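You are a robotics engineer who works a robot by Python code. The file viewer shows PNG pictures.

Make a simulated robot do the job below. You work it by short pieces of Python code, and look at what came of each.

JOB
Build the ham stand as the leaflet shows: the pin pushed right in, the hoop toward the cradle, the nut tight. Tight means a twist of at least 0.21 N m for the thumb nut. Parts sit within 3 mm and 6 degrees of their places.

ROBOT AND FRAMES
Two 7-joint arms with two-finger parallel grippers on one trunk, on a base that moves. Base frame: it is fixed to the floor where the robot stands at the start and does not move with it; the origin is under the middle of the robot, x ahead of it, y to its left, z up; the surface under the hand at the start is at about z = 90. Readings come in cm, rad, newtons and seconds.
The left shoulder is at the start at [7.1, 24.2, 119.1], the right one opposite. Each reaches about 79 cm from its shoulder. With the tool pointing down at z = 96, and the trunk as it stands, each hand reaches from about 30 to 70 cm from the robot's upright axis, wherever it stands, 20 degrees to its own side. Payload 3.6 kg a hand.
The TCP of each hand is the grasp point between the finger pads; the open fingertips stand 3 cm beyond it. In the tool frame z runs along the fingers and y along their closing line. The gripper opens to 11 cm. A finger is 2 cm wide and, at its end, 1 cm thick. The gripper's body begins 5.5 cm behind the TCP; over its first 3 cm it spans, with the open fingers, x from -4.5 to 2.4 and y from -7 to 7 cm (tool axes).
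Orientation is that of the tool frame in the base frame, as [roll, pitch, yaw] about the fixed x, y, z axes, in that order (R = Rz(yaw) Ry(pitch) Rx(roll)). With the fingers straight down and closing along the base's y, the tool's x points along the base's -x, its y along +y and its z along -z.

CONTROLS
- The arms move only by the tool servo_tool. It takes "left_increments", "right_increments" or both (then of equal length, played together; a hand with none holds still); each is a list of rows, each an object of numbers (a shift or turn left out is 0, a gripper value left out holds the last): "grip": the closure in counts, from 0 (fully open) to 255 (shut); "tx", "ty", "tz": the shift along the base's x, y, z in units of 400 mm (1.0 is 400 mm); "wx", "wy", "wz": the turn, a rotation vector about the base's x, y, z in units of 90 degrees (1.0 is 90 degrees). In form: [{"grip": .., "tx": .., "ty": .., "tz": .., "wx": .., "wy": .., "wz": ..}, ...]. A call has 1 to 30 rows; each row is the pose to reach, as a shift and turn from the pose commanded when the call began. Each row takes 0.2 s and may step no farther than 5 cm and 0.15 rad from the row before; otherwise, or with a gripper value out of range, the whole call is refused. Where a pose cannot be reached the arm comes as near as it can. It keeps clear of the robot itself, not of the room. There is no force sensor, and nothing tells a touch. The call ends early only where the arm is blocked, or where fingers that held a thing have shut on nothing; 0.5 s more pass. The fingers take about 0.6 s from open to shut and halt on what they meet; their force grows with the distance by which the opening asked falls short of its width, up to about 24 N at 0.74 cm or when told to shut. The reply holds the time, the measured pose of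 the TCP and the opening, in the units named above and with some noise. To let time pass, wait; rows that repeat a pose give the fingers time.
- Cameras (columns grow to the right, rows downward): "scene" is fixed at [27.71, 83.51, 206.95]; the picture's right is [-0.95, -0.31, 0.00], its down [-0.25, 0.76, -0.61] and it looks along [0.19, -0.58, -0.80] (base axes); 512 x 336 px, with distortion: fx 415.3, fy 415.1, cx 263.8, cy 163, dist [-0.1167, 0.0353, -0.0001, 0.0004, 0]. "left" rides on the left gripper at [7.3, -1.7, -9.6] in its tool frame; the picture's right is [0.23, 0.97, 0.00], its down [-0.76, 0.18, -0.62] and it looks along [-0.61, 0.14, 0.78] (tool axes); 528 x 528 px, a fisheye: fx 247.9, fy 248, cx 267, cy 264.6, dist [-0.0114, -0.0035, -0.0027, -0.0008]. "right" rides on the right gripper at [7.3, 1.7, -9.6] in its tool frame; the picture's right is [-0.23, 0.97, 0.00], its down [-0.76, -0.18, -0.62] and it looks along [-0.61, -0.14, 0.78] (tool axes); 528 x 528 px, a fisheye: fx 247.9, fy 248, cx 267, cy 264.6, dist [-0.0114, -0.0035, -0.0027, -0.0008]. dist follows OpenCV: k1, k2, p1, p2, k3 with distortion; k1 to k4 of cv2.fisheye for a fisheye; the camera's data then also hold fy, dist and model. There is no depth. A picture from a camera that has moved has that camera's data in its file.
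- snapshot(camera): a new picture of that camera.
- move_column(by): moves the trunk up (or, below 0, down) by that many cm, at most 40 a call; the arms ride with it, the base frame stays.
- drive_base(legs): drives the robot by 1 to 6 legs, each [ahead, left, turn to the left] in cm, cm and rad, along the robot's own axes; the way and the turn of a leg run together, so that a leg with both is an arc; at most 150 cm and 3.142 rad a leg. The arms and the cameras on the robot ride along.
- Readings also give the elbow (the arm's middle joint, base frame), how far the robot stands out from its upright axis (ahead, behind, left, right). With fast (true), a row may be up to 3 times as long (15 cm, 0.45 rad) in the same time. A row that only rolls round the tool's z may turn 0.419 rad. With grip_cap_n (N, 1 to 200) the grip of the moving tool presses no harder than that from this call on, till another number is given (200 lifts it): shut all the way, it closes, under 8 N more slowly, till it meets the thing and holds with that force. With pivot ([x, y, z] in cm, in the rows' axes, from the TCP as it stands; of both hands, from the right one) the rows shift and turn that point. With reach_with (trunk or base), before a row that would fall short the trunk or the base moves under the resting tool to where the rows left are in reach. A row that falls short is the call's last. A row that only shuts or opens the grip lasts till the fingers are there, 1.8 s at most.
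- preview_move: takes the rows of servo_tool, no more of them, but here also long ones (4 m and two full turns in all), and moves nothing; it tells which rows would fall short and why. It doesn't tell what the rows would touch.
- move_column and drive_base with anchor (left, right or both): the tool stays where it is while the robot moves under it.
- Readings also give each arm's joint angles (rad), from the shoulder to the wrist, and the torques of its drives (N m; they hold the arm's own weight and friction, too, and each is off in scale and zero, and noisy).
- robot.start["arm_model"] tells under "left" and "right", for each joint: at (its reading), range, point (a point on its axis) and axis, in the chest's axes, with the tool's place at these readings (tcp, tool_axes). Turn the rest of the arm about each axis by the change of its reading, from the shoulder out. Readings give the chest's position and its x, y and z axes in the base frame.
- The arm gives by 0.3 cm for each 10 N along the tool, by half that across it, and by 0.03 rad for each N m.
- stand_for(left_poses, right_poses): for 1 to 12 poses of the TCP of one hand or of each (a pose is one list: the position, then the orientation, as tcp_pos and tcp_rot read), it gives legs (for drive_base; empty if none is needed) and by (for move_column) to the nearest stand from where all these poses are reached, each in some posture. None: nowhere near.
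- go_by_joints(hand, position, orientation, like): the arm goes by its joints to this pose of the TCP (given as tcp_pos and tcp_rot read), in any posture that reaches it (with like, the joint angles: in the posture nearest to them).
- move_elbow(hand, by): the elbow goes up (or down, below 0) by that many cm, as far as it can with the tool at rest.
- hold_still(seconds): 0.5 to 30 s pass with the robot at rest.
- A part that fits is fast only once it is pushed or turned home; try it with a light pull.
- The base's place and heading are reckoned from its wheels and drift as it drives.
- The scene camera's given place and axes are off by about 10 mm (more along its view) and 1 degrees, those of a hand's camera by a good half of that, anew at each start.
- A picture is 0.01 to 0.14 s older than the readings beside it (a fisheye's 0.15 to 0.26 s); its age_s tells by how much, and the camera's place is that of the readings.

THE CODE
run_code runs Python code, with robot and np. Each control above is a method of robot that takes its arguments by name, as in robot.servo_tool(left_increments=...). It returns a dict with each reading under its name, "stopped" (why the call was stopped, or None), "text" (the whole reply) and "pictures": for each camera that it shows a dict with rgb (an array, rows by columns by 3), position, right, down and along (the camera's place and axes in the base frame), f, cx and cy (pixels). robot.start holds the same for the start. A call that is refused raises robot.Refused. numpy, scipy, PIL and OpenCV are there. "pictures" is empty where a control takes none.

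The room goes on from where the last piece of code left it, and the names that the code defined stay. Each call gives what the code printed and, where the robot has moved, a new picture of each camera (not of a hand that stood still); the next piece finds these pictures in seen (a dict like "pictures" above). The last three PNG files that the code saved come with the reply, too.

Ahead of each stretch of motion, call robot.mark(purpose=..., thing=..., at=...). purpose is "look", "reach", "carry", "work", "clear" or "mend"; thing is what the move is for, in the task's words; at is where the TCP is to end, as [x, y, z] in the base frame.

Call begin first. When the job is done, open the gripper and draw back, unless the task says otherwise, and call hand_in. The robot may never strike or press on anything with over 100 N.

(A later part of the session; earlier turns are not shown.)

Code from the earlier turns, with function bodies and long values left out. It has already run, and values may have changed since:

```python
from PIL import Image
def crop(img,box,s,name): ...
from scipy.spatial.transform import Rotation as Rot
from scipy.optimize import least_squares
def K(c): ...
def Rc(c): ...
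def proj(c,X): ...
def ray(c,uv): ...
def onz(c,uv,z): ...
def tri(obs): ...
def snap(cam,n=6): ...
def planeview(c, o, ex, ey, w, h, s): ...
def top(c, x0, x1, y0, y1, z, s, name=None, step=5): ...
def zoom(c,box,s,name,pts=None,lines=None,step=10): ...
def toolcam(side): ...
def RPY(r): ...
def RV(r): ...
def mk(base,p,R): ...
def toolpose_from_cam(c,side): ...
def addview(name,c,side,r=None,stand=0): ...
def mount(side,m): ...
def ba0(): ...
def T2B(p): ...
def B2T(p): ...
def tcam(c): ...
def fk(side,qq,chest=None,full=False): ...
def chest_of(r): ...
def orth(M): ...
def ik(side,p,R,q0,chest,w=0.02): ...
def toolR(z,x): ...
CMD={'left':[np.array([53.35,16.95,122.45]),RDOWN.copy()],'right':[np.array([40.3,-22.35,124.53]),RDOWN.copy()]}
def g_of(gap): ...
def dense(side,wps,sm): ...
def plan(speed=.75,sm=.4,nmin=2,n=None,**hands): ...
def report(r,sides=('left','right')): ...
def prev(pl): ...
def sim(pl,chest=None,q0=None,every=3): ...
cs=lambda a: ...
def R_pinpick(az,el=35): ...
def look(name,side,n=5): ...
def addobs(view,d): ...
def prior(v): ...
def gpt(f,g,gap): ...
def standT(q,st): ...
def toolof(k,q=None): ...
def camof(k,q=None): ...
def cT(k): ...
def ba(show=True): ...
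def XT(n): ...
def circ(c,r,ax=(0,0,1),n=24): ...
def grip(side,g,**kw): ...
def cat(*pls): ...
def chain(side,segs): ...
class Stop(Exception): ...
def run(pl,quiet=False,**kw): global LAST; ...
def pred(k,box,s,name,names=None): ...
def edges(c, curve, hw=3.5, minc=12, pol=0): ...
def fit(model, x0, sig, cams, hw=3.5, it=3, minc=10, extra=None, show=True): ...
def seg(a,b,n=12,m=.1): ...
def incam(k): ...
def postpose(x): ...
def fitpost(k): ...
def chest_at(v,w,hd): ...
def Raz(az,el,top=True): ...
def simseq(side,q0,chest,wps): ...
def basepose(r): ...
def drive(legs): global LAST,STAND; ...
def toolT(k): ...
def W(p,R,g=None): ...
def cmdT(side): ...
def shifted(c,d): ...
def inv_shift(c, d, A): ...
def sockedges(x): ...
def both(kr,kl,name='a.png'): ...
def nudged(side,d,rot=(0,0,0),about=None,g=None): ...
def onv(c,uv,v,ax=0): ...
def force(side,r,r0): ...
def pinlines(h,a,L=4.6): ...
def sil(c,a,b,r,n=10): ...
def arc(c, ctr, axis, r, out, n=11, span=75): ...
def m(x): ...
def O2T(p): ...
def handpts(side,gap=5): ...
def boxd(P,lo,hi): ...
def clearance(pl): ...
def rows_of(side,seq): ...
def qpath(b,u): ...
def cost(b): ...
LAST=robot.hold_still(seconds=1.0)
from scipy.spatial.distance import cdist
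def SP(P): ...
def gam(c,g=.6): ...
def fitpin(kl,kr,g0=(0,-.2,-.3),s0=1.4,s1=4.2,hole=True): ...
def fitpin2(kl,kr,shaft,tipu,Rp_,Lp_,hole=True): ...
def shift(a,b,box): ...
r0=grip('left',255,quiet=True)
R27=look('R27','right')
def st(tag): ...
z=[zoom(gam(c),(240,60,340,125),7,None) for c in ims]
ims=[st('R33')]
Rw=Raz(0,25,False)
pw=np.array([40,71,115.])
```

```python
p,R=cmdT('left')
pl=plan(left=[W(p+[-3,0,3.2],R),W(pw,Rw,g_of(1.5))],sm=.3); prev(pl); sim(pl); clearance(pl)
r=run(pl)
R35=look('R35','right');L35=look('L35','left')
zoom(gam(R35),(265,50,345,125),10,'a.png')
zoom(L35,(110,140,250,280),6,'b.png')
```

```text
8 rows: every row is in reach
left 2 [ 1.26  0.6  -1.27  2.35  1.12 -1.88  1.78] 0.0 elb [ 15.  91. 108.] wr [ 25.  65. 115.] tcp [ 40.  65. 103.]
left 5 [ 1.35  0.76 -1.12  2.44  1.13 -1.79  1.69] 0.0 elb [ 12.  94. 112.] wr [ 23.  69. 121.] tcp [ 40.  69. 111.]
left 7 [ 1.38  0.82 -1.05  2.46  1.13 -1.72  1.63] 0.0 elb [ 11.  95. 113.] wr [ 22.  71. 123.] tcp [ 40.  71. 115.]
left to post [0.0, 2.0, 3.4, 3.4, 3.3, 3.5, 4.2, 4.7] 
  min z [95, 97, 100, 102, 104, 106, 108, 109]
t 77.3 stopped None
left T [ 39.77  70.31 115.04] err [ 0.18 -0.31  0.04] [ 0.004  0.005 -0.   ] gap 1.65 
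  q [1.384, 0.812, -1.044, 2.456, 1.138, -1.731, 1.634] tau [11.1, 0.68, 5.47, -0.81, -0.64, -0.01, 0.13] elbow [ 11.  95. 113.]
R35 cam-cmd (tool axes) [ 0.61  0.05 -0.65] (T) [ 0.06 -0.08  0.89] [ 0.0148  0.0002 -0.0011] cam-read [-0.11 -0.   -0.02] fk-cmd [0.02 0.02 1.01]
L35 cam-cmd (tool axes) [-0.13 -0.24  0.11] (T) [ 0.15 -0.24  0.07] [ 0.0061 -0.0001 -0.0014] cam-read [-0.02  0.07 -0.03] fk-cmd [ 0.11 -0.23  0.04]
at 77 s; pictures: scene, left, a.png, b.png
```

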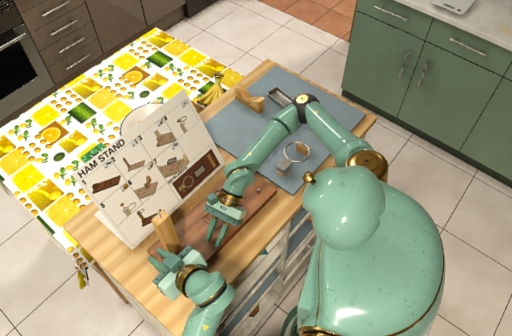

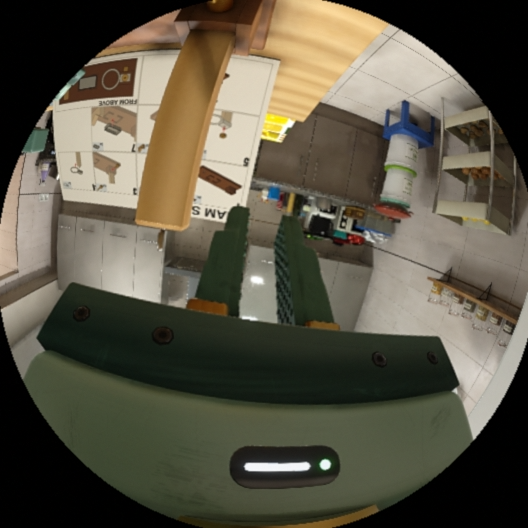

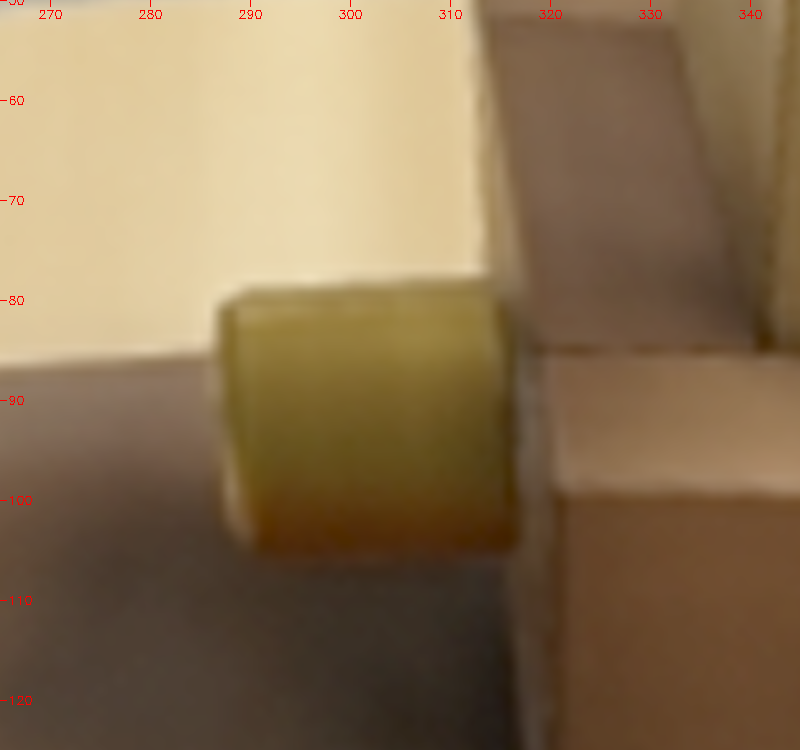

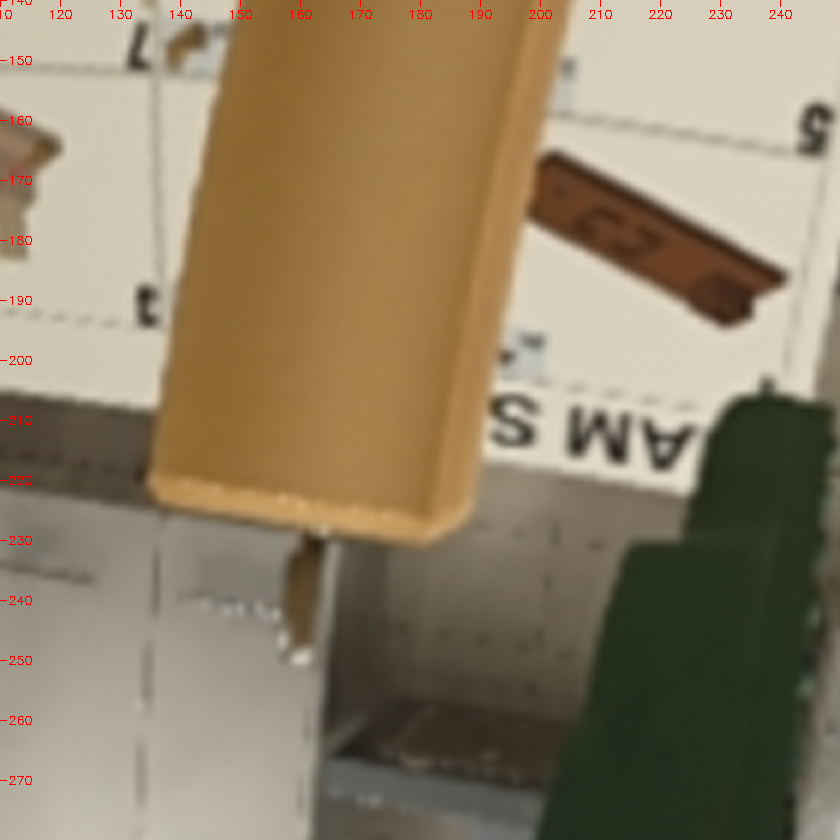

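```python
print(XT('hoop_hole'),XT('cap_fl'),XT('cap_nl'),XT('cap_fr'),XT('cap_nr'),XT('nut'),XT('mat_nl'))
Rv=Raz(90,90); p_hp=np.array([42.89,17.4,96.3])
robot.mark(purpose='reach',thing='hoop',at=W(p_hp,Rv)[0].round(1).tolist())
p,R=cmdT('right')
pl=plan(right=[W(p+[0,-1,6],R),W([44.5,30,103],Raz(93,72)),W(p_hp+[0,0,4.5],Rv,g_of(5.2))],sm=.4); prev(pl); sim(pl); clearance(pl)
r=run(pl)
R36=look('R36','right');L36=look('L36','left')
pred('R36',(130,60,430,330),4,'a.png')
```

```text
[42.8841766  18.36312551 95.50524798] [44.54248375 20.73606857 95.50886076] [41.20071555 20.69803281 95.50638168] [44.55735843 16.00316753 95.50456508] [41.20821867 16.00335746 95.50566254] [ 49.67569831 -11.9164698   92.84807437] [34.96772433 23.83020538 91.07691014]
13 rows: every row is in reach
right 2 [ 1.65  0.98 -1.68  2.16 -1.69  0.8  -0.5 ] 0.0 elb [ 41.   6. 117.] wr [ 45.  35. 114.] tcp [ 43.  48. 100.]
right 5 [ 1.83  1.21 -1.73  2.26 -1.73  1.16 -0.63] 0.0 elb [ 37.   1. 120.] wr [ 45.  29. 118.] tcp [ 43.  38. 102.]
right 8 [ 1.96  1.41 -1.77  2.3  -1.87  1.58 -0.84] 0.0 elb [ 32.  -4. 120.] wr [ 44.  23. 121.] tcp [ 44.  28. 103.]
right 11 [ 1.97  1.61 -1.79  2.35 -2.15  1.92 -1.09] 0.0 elb [ 27.  -6. 119.] wr [ 43.  18. 120.] tcp [ 43.  19. 101.]
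right 12 [ 1.96  1.64 -1.78  2.35 -2.2   1.97 -1.14] 0.0 elb [ 26.  -7. 119.] wr [ 42.  17. 120.] tcp [ 42.  17. 101.]
right to post [5.3, 6.0, 8.3, 11.7, 15.2, 17.6, 20.0, 22.5, 25.0, 27.5, 30.1, 32.4, 33.6] 
  min z [93, 96, 97, 98, 98, 99, 99, 100, 99, 99, 98, 98, 98]
t 80.3 stopped None
right T [ 42.47  17.34 100.74] err [ 0.07  0.32 -0.06] [-0.    -0.001 -0.005] gap 5.23 
  q [1.941, 1.641, -1.756, 2.36, -2.197, 1.969, -1.127] tau [4.03, -2.87, 5.01, -1.0, 0.02, -0.14, 0.0] elbow [ 26.  -7. 119.]
R36 cam-cmd (tool axes) [ 0.15 -0.07  0.08] (T) [-0.07  0.15 -0.08] [-0.0003 -0.0005 -0.0051] cam-read [-0.17 -0.13  0.02] fk-cmd [-0.26  0.12  0.05]
L36 cam-cmd (tool axes) [-0.13 -0.17  0.33] (T) [ 0.36 -0.17 -0.03] [ 0.0041  0.0045 -0.0015] cam-read [-0.13 -0.02  0.13] fk-cmd [ 0.06 -0.31  0.05]
R36 {'b_nr': [203.7, 100.6], 'b_fr': [408.4, 74.2], 'mat_nl': [161.8, 145.8], 'hoop_hole': [272.4, 199.7], 'tray_nl': [423.0, 323.7], 'post_hole': [424.9, 206.1], 'cap_fl': [289.8, 161.1], 'cap_nl': [238.3, 173.5], 'cap_fr': [302.8, 224.7], 'cap_nr': [257.0, 234.0]}
at 80 s; pictures: scene, right, a.png
```

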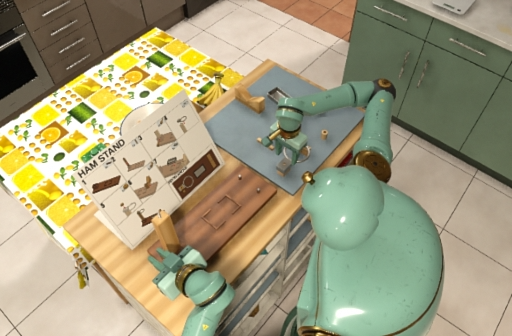

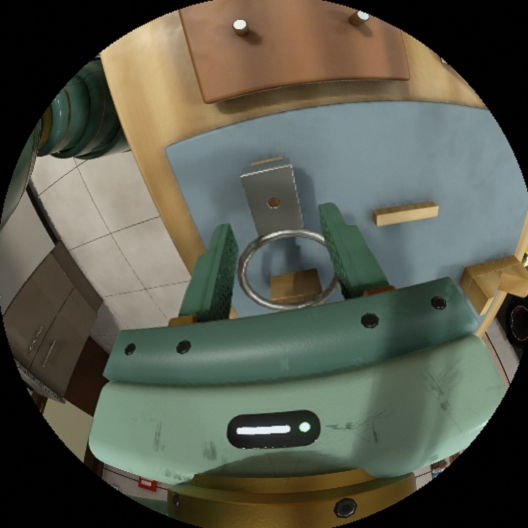

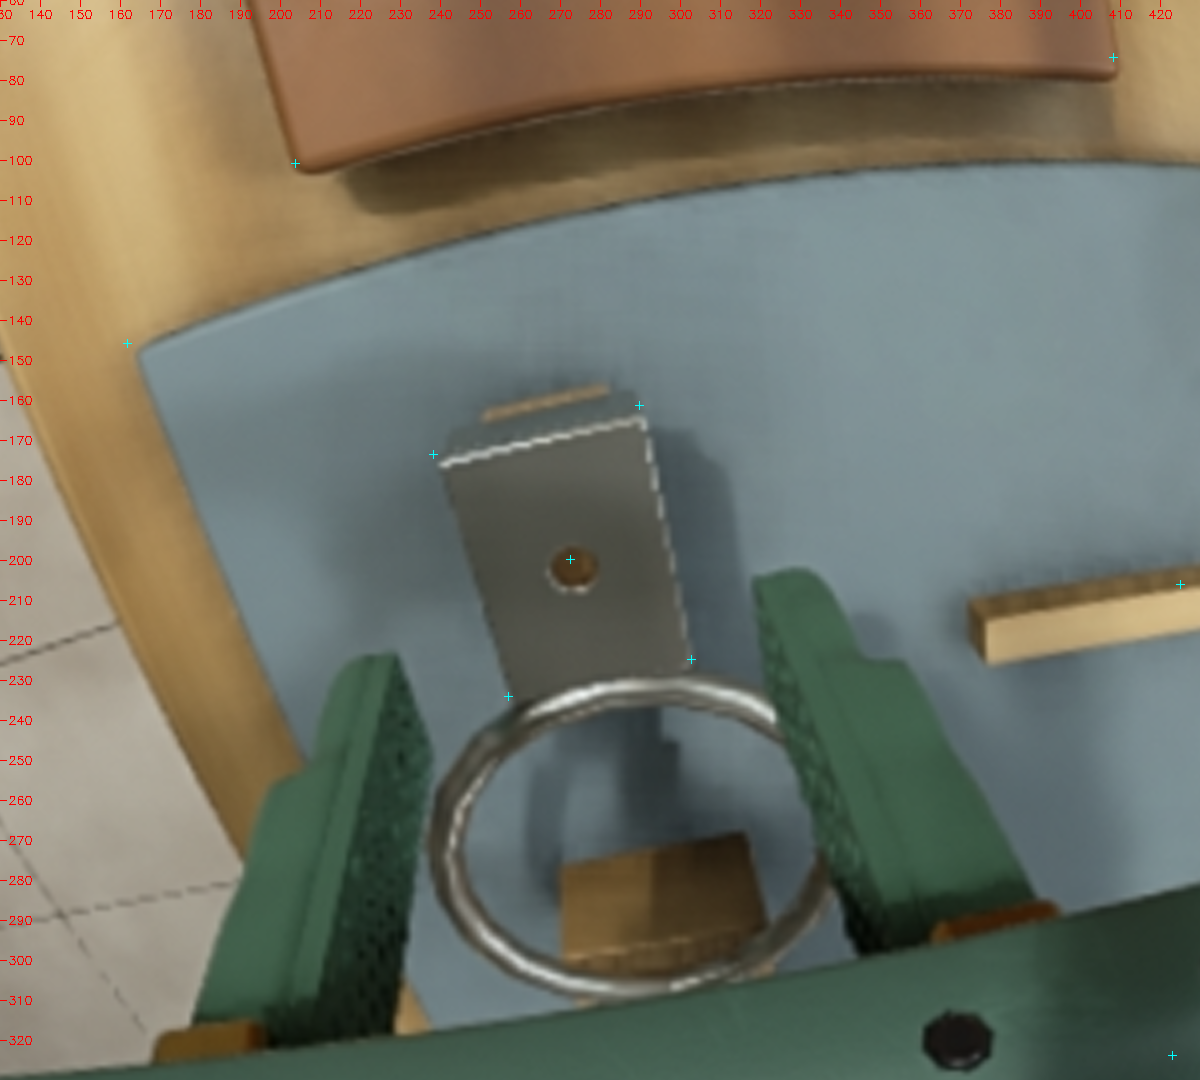

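```python
hc=onz(cT('R36'),(273.3,202),95.5); pT,RT=toolT('R36'); print(hc,pT)
r=run(plan(right=[nudged('right',hc+[0,-1.0,.8]-pT,[0,0,.003])],n=4),quiet=True)
r=grip('right',255)
R37=look('R37','right')
zoom(R37,(205,165,345,320),7,'a.png')
```

```text
[42.90274422 18.18284656 95.5       ] [ 42.88894106  17.55675507 100.7537825 ]
t 82.7 stopped None
right T [42.48 16.89 96.38] err [0.06 0.25 0.03] [-0.001  0.001 -0.002] gap 3.35 
  q [1.84, 1.646, -1.834, 2.347, -2.231, 1.787, -1.059] tau [4.61, -1.85, 5.5, -0.3, 0.12, -0.2, 0.01] elbow [ 26.  -7. 118.]
R37 cam-cmd (tool axes) [-0.09 -0.02  0.06] (T) [-0.02 -0.09 -0.06] [-0.0015  0.0008 -0.001 ] cam-read [-0.34 -0.07  0.1 ] fk-cmd [-0.18  0.05  0.02]
at 83 s; pictures: scene, right, a.png
```

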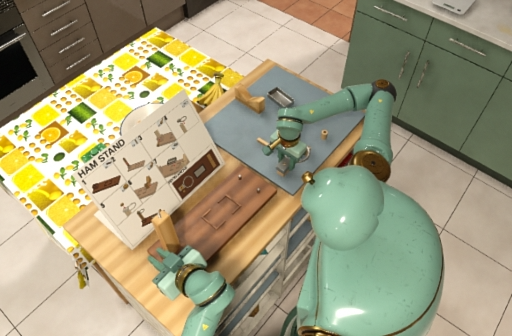

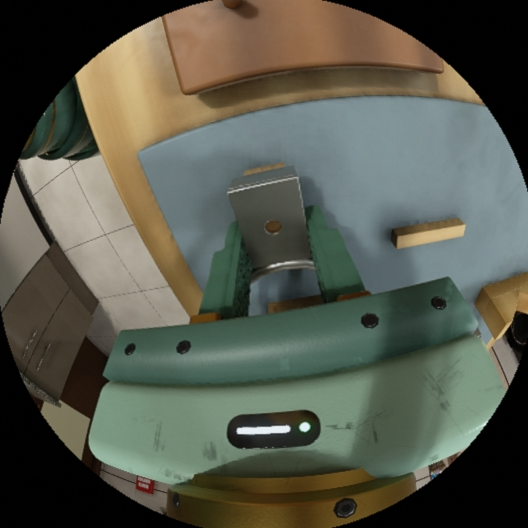

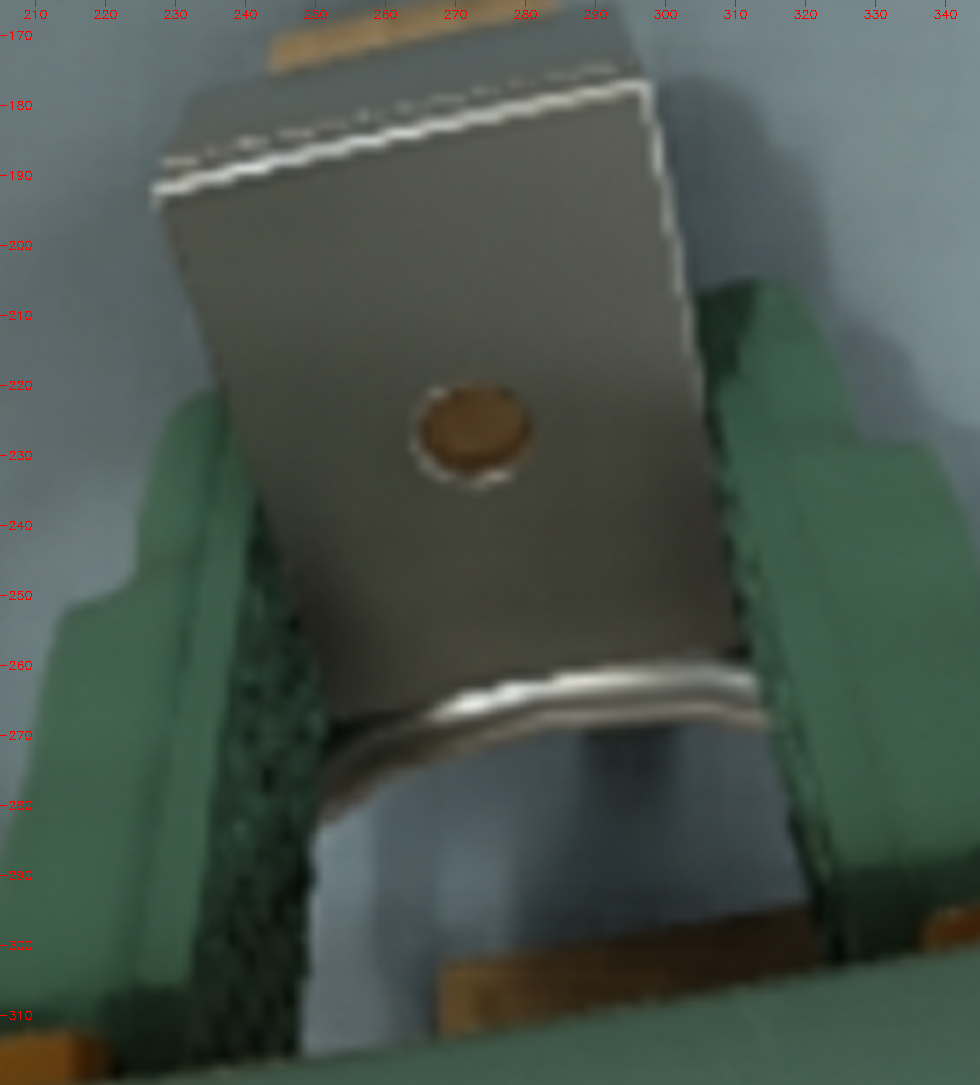

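```python
ci=incam('R37'); print(onz(ci,[(272.6,227),(226.3,192.3),(297.6,176.6)],.8).round(2))
print('stud from left',onv(cT('L35'),[(159.8,250.5)],48.3),onv(cT('L35'),[(135,219.5),(180.5,226.7)],47.0))
p,R=cmdT('right'); Rv2=RV([0,0,-.015])@Rv
pl=chain('right',[([W(p+[0,0,2.6],R)],dict(n=2)),([W(p+[0,1,6],R),W([47.5,50,121],Rv2),W([48.25,59.2,121.7],Rv2)],dict(speed=.7,sm=.5))]); prev(pl); sim(pl); clearance(pl)
a=CMD['left']; print([round(cdist(a[0]+handpts('left',2.2)@a[1].T,b[0]+handpts('right',3.4)@b[1].T).min(),1) for b in pl['right']])
robot.mark(purpose='carry',thing='hoop',at=W([48.25,62.3,116.4],Rv2)[0].round(1).tolist())
r=run(pl)
R38=look('R38','right');L38=look('L38','left');S38=look('S38','scene')
zoom(R38,(205,95,345,280),6,'a.png')
zoom(L38,(70,170,240,310),7,'b.png')
```

```text
[[ 1.25 -0.01  0.8 ]
 [ 3.61 -1.7   0.8 ]
 [ 3.6   1.68  0.8 ]]
stud from left [ 48.3         63.48020481 117.51781091] [[ 47.          61.49368215 115.15481693]
 [ 47.          65.28610013 115.16590371]]
18 rows: every row is in reach
right 2 [ 1.91  1.63 -1.75  2.35 -2.2   1.94 -1.12] 0.0 elb [ 26.  -7. 119.] wr [ 42.  17. 119.] tcp [ 42.  17. 100.]
right 5 [ 2.    1.36 -1.64  2.3  -2.09  2.08 -0.96] 0.0 elb [ 33.  -3. 121.] wr [ 43.  24. 125.] tcp [ 43.  24. 106.]
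right 8 [ 2.04  1.02 -1.56  2.13 -2.01  2.14 -0.8 ] 0.0 elb [ 40.   5. 125.] wr [ 45.  33. 130.] tcp [ 45.  33. 111.]
right 11 [ 2.11  0.7  -1.53  1.85 -1.97  2.2  -0.78] 0.0 elb [ 43.  14. 129.] wr [ 46.  42. 136.] tcp [ 46.  42. 117.]
right 14 [ 2.18  0.38 -1.56  1.47 -1.96  2.25 -0.86] 0.0 elb [ 43.  23. 132.] wr [ 47.  51. 140.] tcp [ 47.  51. 121.]
right 17 [ 2.18  0.1  -1.6   1.1  -1.97  2.25 -0.96] 0.0 elb [ 41.  32. 133.] wr [ 48.  59. 141.] tcp [ 48.  59. 122.]
right to post [33.6, 34.0, 33.4, 31.8, 29.2, 26.3, 23.4, 20.4, 17.6, 15.0, 12.8, 11.2, 10.5, 10.8, 8.9, 5.6, 2.8, 1.6] 
  min z [95, 96, 97, 100, 102, 103, 105, 107, 108, 110, 112, 114, 115, 117, 118, 118, 119, 119]
[38.0, 37.8, 37.2, 35.6, 32.8, 29.9, 27.0, 24.3, 21.8, 19.2, 16.9, 15.0, 13.8, 13.2, 11.8, 9.5, 8.1, 7.6]
t 86.9 stopped None
right T [ 47.72  59.1  121.75] err [-0.11  0.29  0.05] [-0.002 -0.005 -0.002] gap 3.35 
  q [2.197, 0.093, -1.611, 1.094, -1.95, 2.248, -0.958] tau [15.04, 2.51, 5.17, -3.18, 0.13, -0.23, 0.05] elbow [ 40.  32. 133.]
R38 cam-cmd (tool axes) [ 0.18  0.01 -0.2 ] (T) [0.02 0.18 0.19] [-0.0027 -0.0028 -0.0028] cam-read [-0.11  0.13 -0.14] fk-cmd [-0.1   0.11  0.24]
L38 cam-cmd (tool axes) [-0.12 -0.16  0.37] (T) [ 0.39 -0.16 -0.05] [ 0.0043  0.0046 -0.0014] cam-read [-0.13 -0.02  0.13] fk-cmd [ 0.08 -0.29 -0.04]
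at 87 s; pictures: scene, right, a.png, b.png
```

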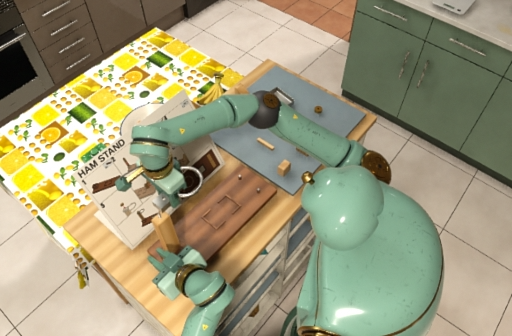

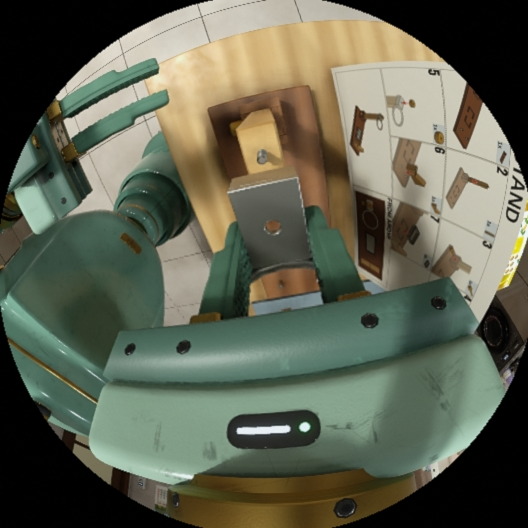

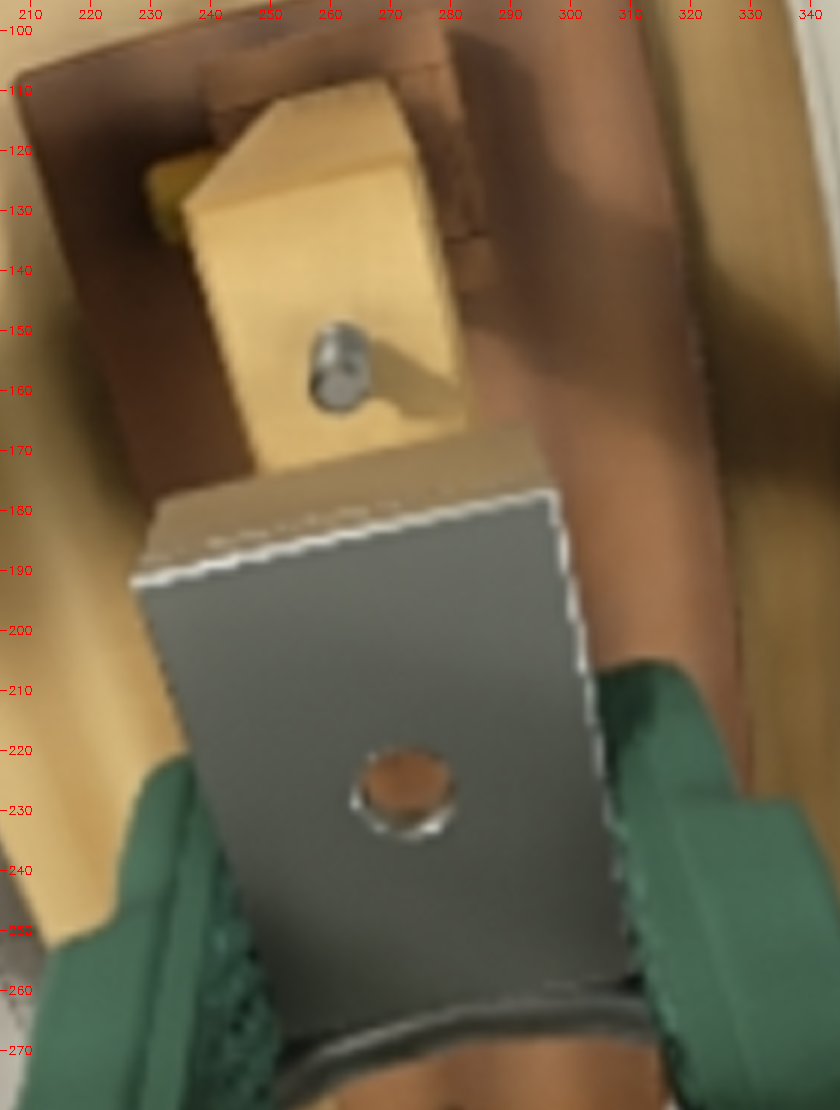

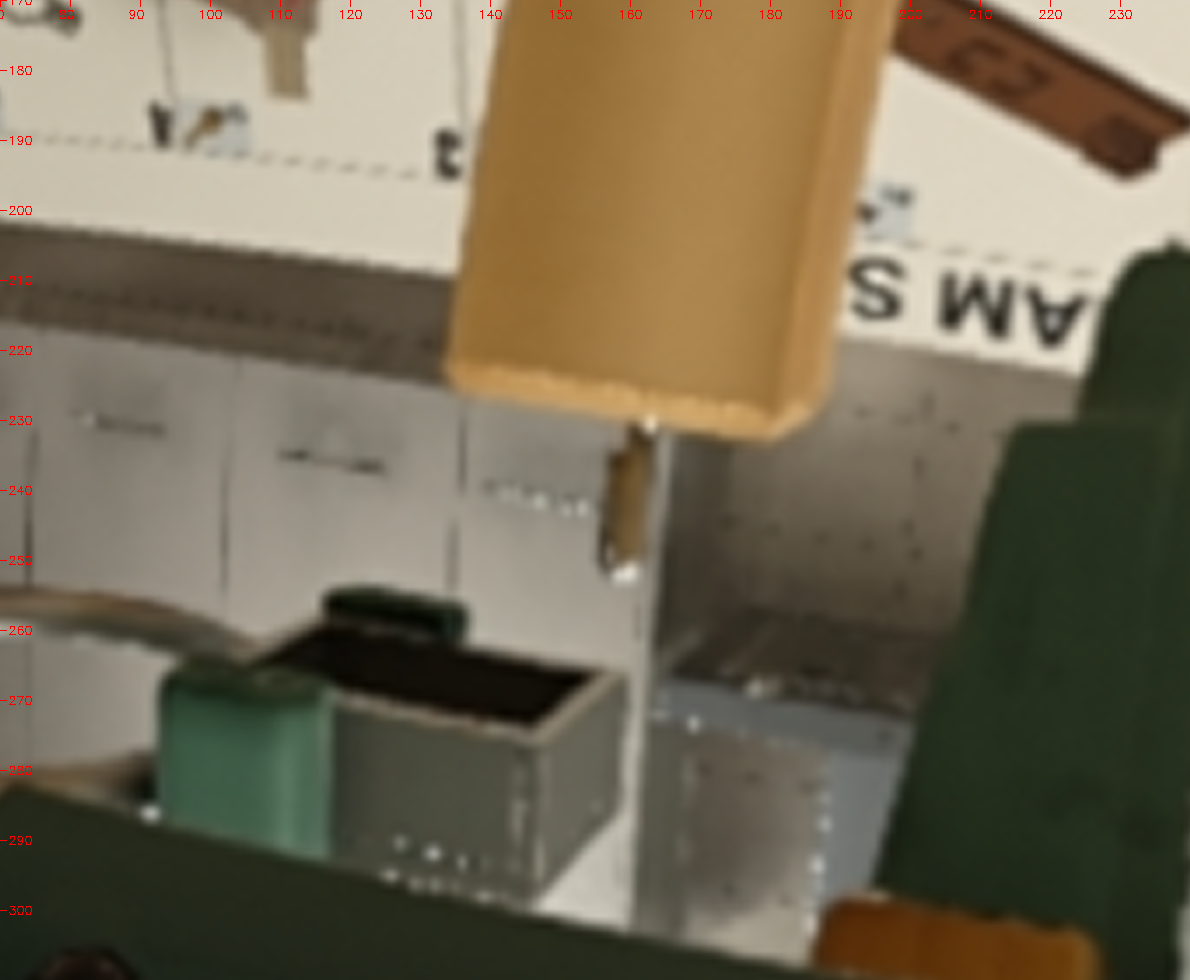

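```python
def ptfit(model,x0,sig,obs,lines=()):
    # model(x)->(cams, points dict); obs: (cam,name,uv,sd); lines: (cam,a,b,uv,sd)
    x0=np.array(x0,float)
    def res(x):
        Cs,P=model(x); r=[]
        for i,n,uv,sd in obs: r+=list((proj(Cs[i],P[n])-uv)/sd)
        for i,a,b,uv,sd in lines:
            c=Cs[i]; nn=np.cross(P[a]-c['position'],P[b]-c['position']); r.append(248*ray(c,uv)[0]@nn/np.linalg.norm(nn)/sd)
        return np.r_[r,(x-x0)/np.array(sig)]
    o=least_squares(res,x0,loss='soft_l1',f_scale=1.5); print('x',o.x.round(3),'\nsd',np.sqrt(np.diag(np.linalg.inv(o.jac.T@o.jac))).round(3),'\nres',o.fun[:-len(x0)].round(1)); return o.x
def capmodel(kr,kl):
    cr,cl=cT(kr),cT(kl); pT,RT=toolT(kr)
    def m(x):
        f=lambda a,b,c:x[:3]+RV([0,0,x[3]])@[a,b,c]
        g=lambda a,b,c:pT+RT@(np.array([x[5],0,x[6]])+RV([0,x[7],0])@[b,a,c])
        P=dict(tip=f(0,0,x[4]),top=f(0,0,0),p_nl=f(-1.3,2,-.3),p_fl=f(1.3,2,-.3),p_nr=f(-1.3,-2,-.3),p_fr=f(1.3,-2,-.3),hole=g(0,0,0),mouth=g(0,0,x[8]))
        for n,a,b in(('nl',-1,1),('fl',1,1),('nr',-1,-1),('fr',1,-1)): P['t_'+n]=g(1.68*a,2.38*b,0);P['b_'+n]=g(1.68*a,2.38*b,x[8])
        return [cr,shifted(cl,x[9:15])],P
    return m
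m=capmodel('R38','L38')
CAPR=[(0,'hole',(272.4,227),.3),(0,'t_nl',(226.3,192.3),.5),(0,'t_fl',(297.8,176.6),.5),(0,'b_nl',(231.8,177.8),.5),(0,'b_fl',(293.5,165.3),.5)]
x38=ptfit(m,[48.2,63.3,115.4,-.015,2,1.2,.8,0,1.6,0,0,0,0,0,0],[1,1,.3,.01,.2,.3,.2,.01,.2,.15,.15,.15,.003,.003,.003],
 CAPR+[(0,'tip',(261.5,159.8),.3),(0,'p_nl',(235.3,128.8),.5),(0,'p_fl',(274.5,119.3),.5),
 (1,'tip',(159,253),.4),(1,'p_nr',(133.6,221.3),.5),(1,'p_nl',(181.5,228),1),(1,'p_fl',(188.7,225),.7),(1,'b_nl',(147,275.8),.5),(1,'b_fl',(159.3,265.8),.5),(1,'b_fr',(116,258.3),1),(1,'t_nl',(145.7,299.5),.7)],
 [(0,'p_nl','p_nr',(247.5,171),.5),(0,'p_fl','p_fr',(283,160),.7)])
P=m(x38)[1]; print(P['top'],P['tip'],P['hole'],P['mouth']); print('tool rot',Rot.from_matrix(toolT('R38')[1]@Rv.T).as_rotvec())
print('board left edge',onz(cT('R38'),[(207.3,108),(311,84.5)],92.26))
```

```text
x [ 48.308  63.234 115.35   -0.018   2.136   1.243   0.791   0.001   1.952  -0.046  -0.205  -0.103   0.001   0.001  -0.002] 
sd [0.014 0.019 0.075 0.007 0.047 0.024 0.052 0.008 0.052 0.122 0.08  0.091 0.003 0.003 0.003] 
res [ 1.5  0.6  0.6 -0.4 -0.3 -0.7 -0.3  2.1 -0.4 -0.7 -0.1  0.1  0.  -0.7 -0.5 -0.3 -1.5 -0.3  0.  -0.5  0.4  0.5 -0.1  1.   0.4  0.4  0.7 -0.1 -1.8 -1.   0.5
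 -0.3  0.2  1.1]
[ 48.30752765  63.233852   115.34986215] [ 48.30752765  63.233852   117.48550014] [ 48.24334774  60.59624693 120.98759646] [ 48.24884008  60.59317838 119.03551574]
tool rot [-0.00269082 -0.00281731 -0.01780951]
board left edge [[40.66471105 67.89740993 92.26      ]
 [56.69497589 67.594961   92.26      ]]
at 87 s; pictures: none, as the robot has not moved
```

```python
rot=[.002,.002,0]
r0r=run(plan(right=[nudged('right',[.06,2.64,-1.3],rot,P['hole']),nudged('right',[.06,2.64,-2.95],rot,P['hole'])],n=6,sm=.1))
R39=look('R39','right');L39=look('L39','left')
zoom(R39,(205,130,345,280),7,'a.png')
zoom(L39,(100,190,220,290),10,'b.png')
print(shift(L38,L39,(130,120,215,215)),shift(R38,R39,(228,172,302,240)))
```

```text
t 88.7 stopped None
right T [ 47.81  61.55 118.83] err [-0.08  0.1   0.08] [-0.004 -0.007 -0.002] gap 3.35 
  q [2.133, 0.026, -1.613, 1.045, -1.96, 2.187, -0.915] tau [16.43, 1.71, 4.79, -3.33, 0.12, -0.14, -0.04] elbow [ 41.  34. 132.]
R39 cam-cmd (tool axes) [ 0.01  0.08 -0.  ] (T) [0.08 0.   0.  ] [-0.0049 -0.0029 -0.0037] cam-read [-0.09  0.16  0.08] fk-cmd [-0.22  0.03  0.11]
L39 cam-cmd (tool axes) [-0.11 -0.14  0.38] (T) [ 0.39 -0.14 -0.06] [ 0.0039  0.0048 -0.0014] cam-read [-0.13 -0.02  0.14] fk-cmd [ 0.08 -0.3  -0.05]
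(array([ 0.22, -0.01]), 0.977) (array([-0.17,  0.16]), 0.856)
at 89 s; pictures: scene, right, a.png, b.png
```

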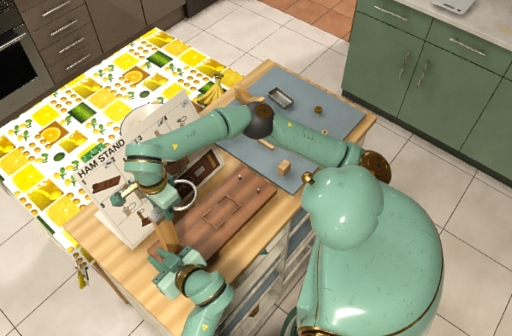

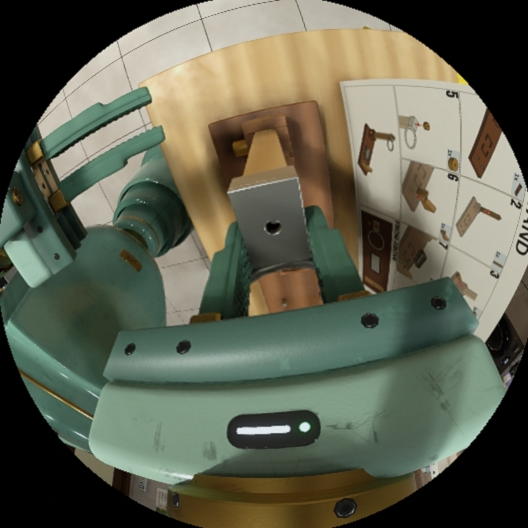

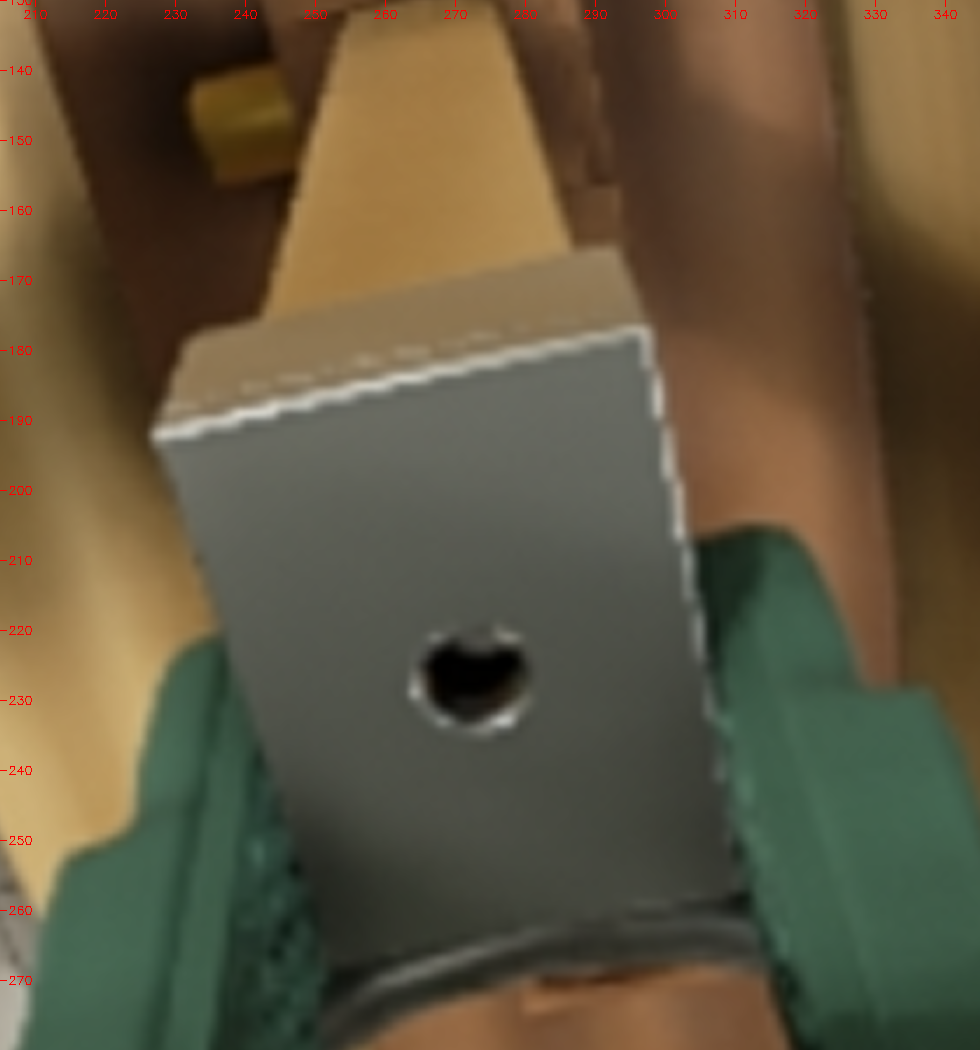

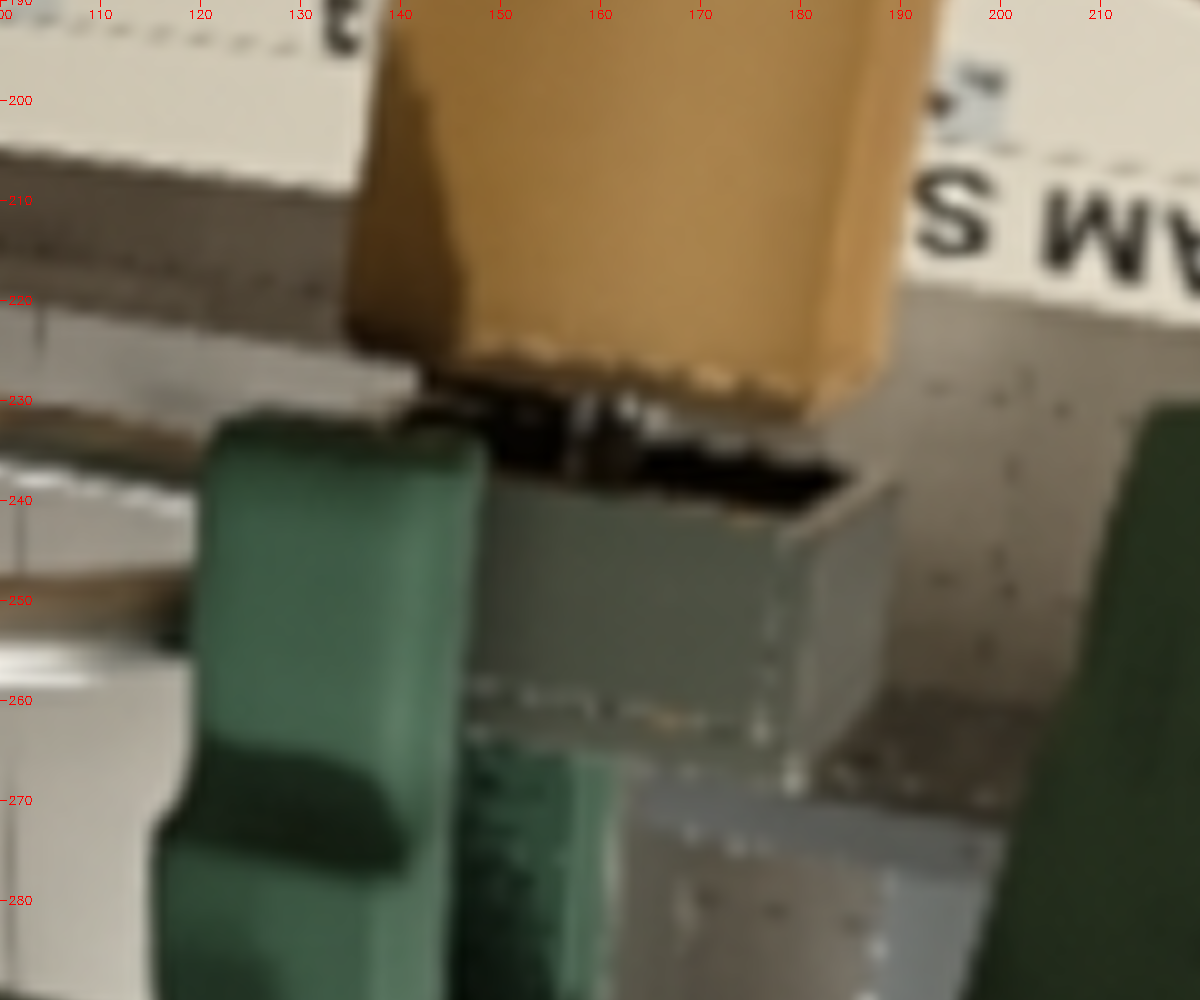

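```python
m0=capmodel('R39','L39')
def m(x):
    Cs,P=m0(x); P['q_nl']=P['p_nl']-[0,0,10]; P['q_fl']=P['p_fl']-[0,0,10]; return Cs,P
x39=ptfit(m,x38,[.3,.3,.3,.005,.02,.02,.03,.005,.04,.3,.3,.3,.003,.003,.003],
 CAPR+[(1,'tip',(159.2,253),.4),(1,'p_nr',(133.8,221.3),.5),(1,'p_nl',(181.7,228),1),(1,'p_fl',(188.9,225),.7),(1,'b_nl',(181.2,243.6),.6),(1,'b_fl',(189.7,237.8),.5),(1,'t_nl',(179.8,269.6),.6)],
 [(0,'p_nl','q_nl',(242.3,174),.4),(0,'p_fl','q_fl',(286.3,164),.4)])
P=m(x39)[1]; print(P['top'],P['tip'],P['hole'],P['mouth'],proj(cT('R39'),P['tip']))
```

```text
x [ 48.399  63.287 115.262  -0.017   2.138   1.244   0.791   0.001   1.962  -0.003  -0.189  -0.182   0.003   0.001  -0.001] 
sd [0.021 0.037 0.051 0.005 0.019 0.013 0.024 0.005 0.032 0.167 0.076 0.079 0.003 0.003 0.003] 
res [ 1.5  0.5  0.5 -0.5 -0.4 -0.8 -0.3  1.9 -0.5 -0.8 -1.  -0.3  0.5 -0.4  0.6  0.5  0.1  1.   0.8  0.2  0.8  0.  -2.  -0.2  0.2 -0.1]
[ 48.39918062  63.28658874 115.26226897] [ 48.39918062  63.28658874 117.40042997] [ 48.33349396  63.11442827 117.98113769] [ 48.33528746  63.11078253 116.01924858] [273.00250285 218.52975865]
at 89 s; pictures: none, as the robot has not moved
```

```python
r=run(plan(right=[nudged('right',[.06,.16,-.2],[.003,.002,0]),nudged('right',[.06,.16,-1.4],[.003,.002,0])],n=5,sm=0)); f=force('right',r,r0r); print(f)
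if f[2]<6:
    r=run(plan(right=[nudged('right',[0,0,-1.35])],n=3)); print(force('right',r,r0r))
R40=look('R40','right');L40=look('L40','left')
zoom(R40,(205,130,345,280),7,'a.png')
zoom(L40,(100,170,220,280),9,'b.png')
print(shift(L38,L40,(130,100,215,180)),shift(R38,R40,(228,172,302,215)))
```

```text
t 90.0 stopped None
right T [ 47.91  61.65 117.39] err [-0.04  0.04  0.04] [ 0.     0.001 -0.003] gap 3.35 
  q [2.098, 0.042, -1.6, 1.082, -1.965, 2.15, -0.873] tau [15.93, 2.43, 5.27, -2.99, 0.15, -0.23, 0.02] elbow [ 41.  34. 131.]
[ 0.2 -0.5 -0.3]
t 91.0 stopped None
right T [ 47.83  61.62 116.54] err [-0.12  0.01  0.54] [ 0.002 -0.005 -0.004] gap 3.35 
  q [2.082, 0.051, -1.599, 1.103, -1.97, 2.131, -0.852] tau [10.4, 0.09, 1.68, -1.82, 0.31, -0.06, -0.05] elbow [ 41.  34. 130.]
[ 1.  -0.5 13.2]
R40 cam-cmd (tool axes) [-0.21 -0.1  -0.63] (T) [-0.11 -0.22  0.63] [ 0.0005 -0.0046 -0.0037] cam-read [-0.23  0.01 -0.09] fk-cmd [-0.08  0.06  0.72]
L40 cam-cmd (tool axes) [-0.09 -0.17  0.29] (T) [ 0.3  -0.17 -0.04] [ 0.0043  0.004  -0.0014] cam-read [-0.13 -0.02  0.13] fk-cmd [ 0.16 -0.13  0.02]
(array([ 0.46, -0.37]), 0.81) (array([0.01, 0.09]), 0.849)
at 91 s; pictures: scene, right, a.png, b.png
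```

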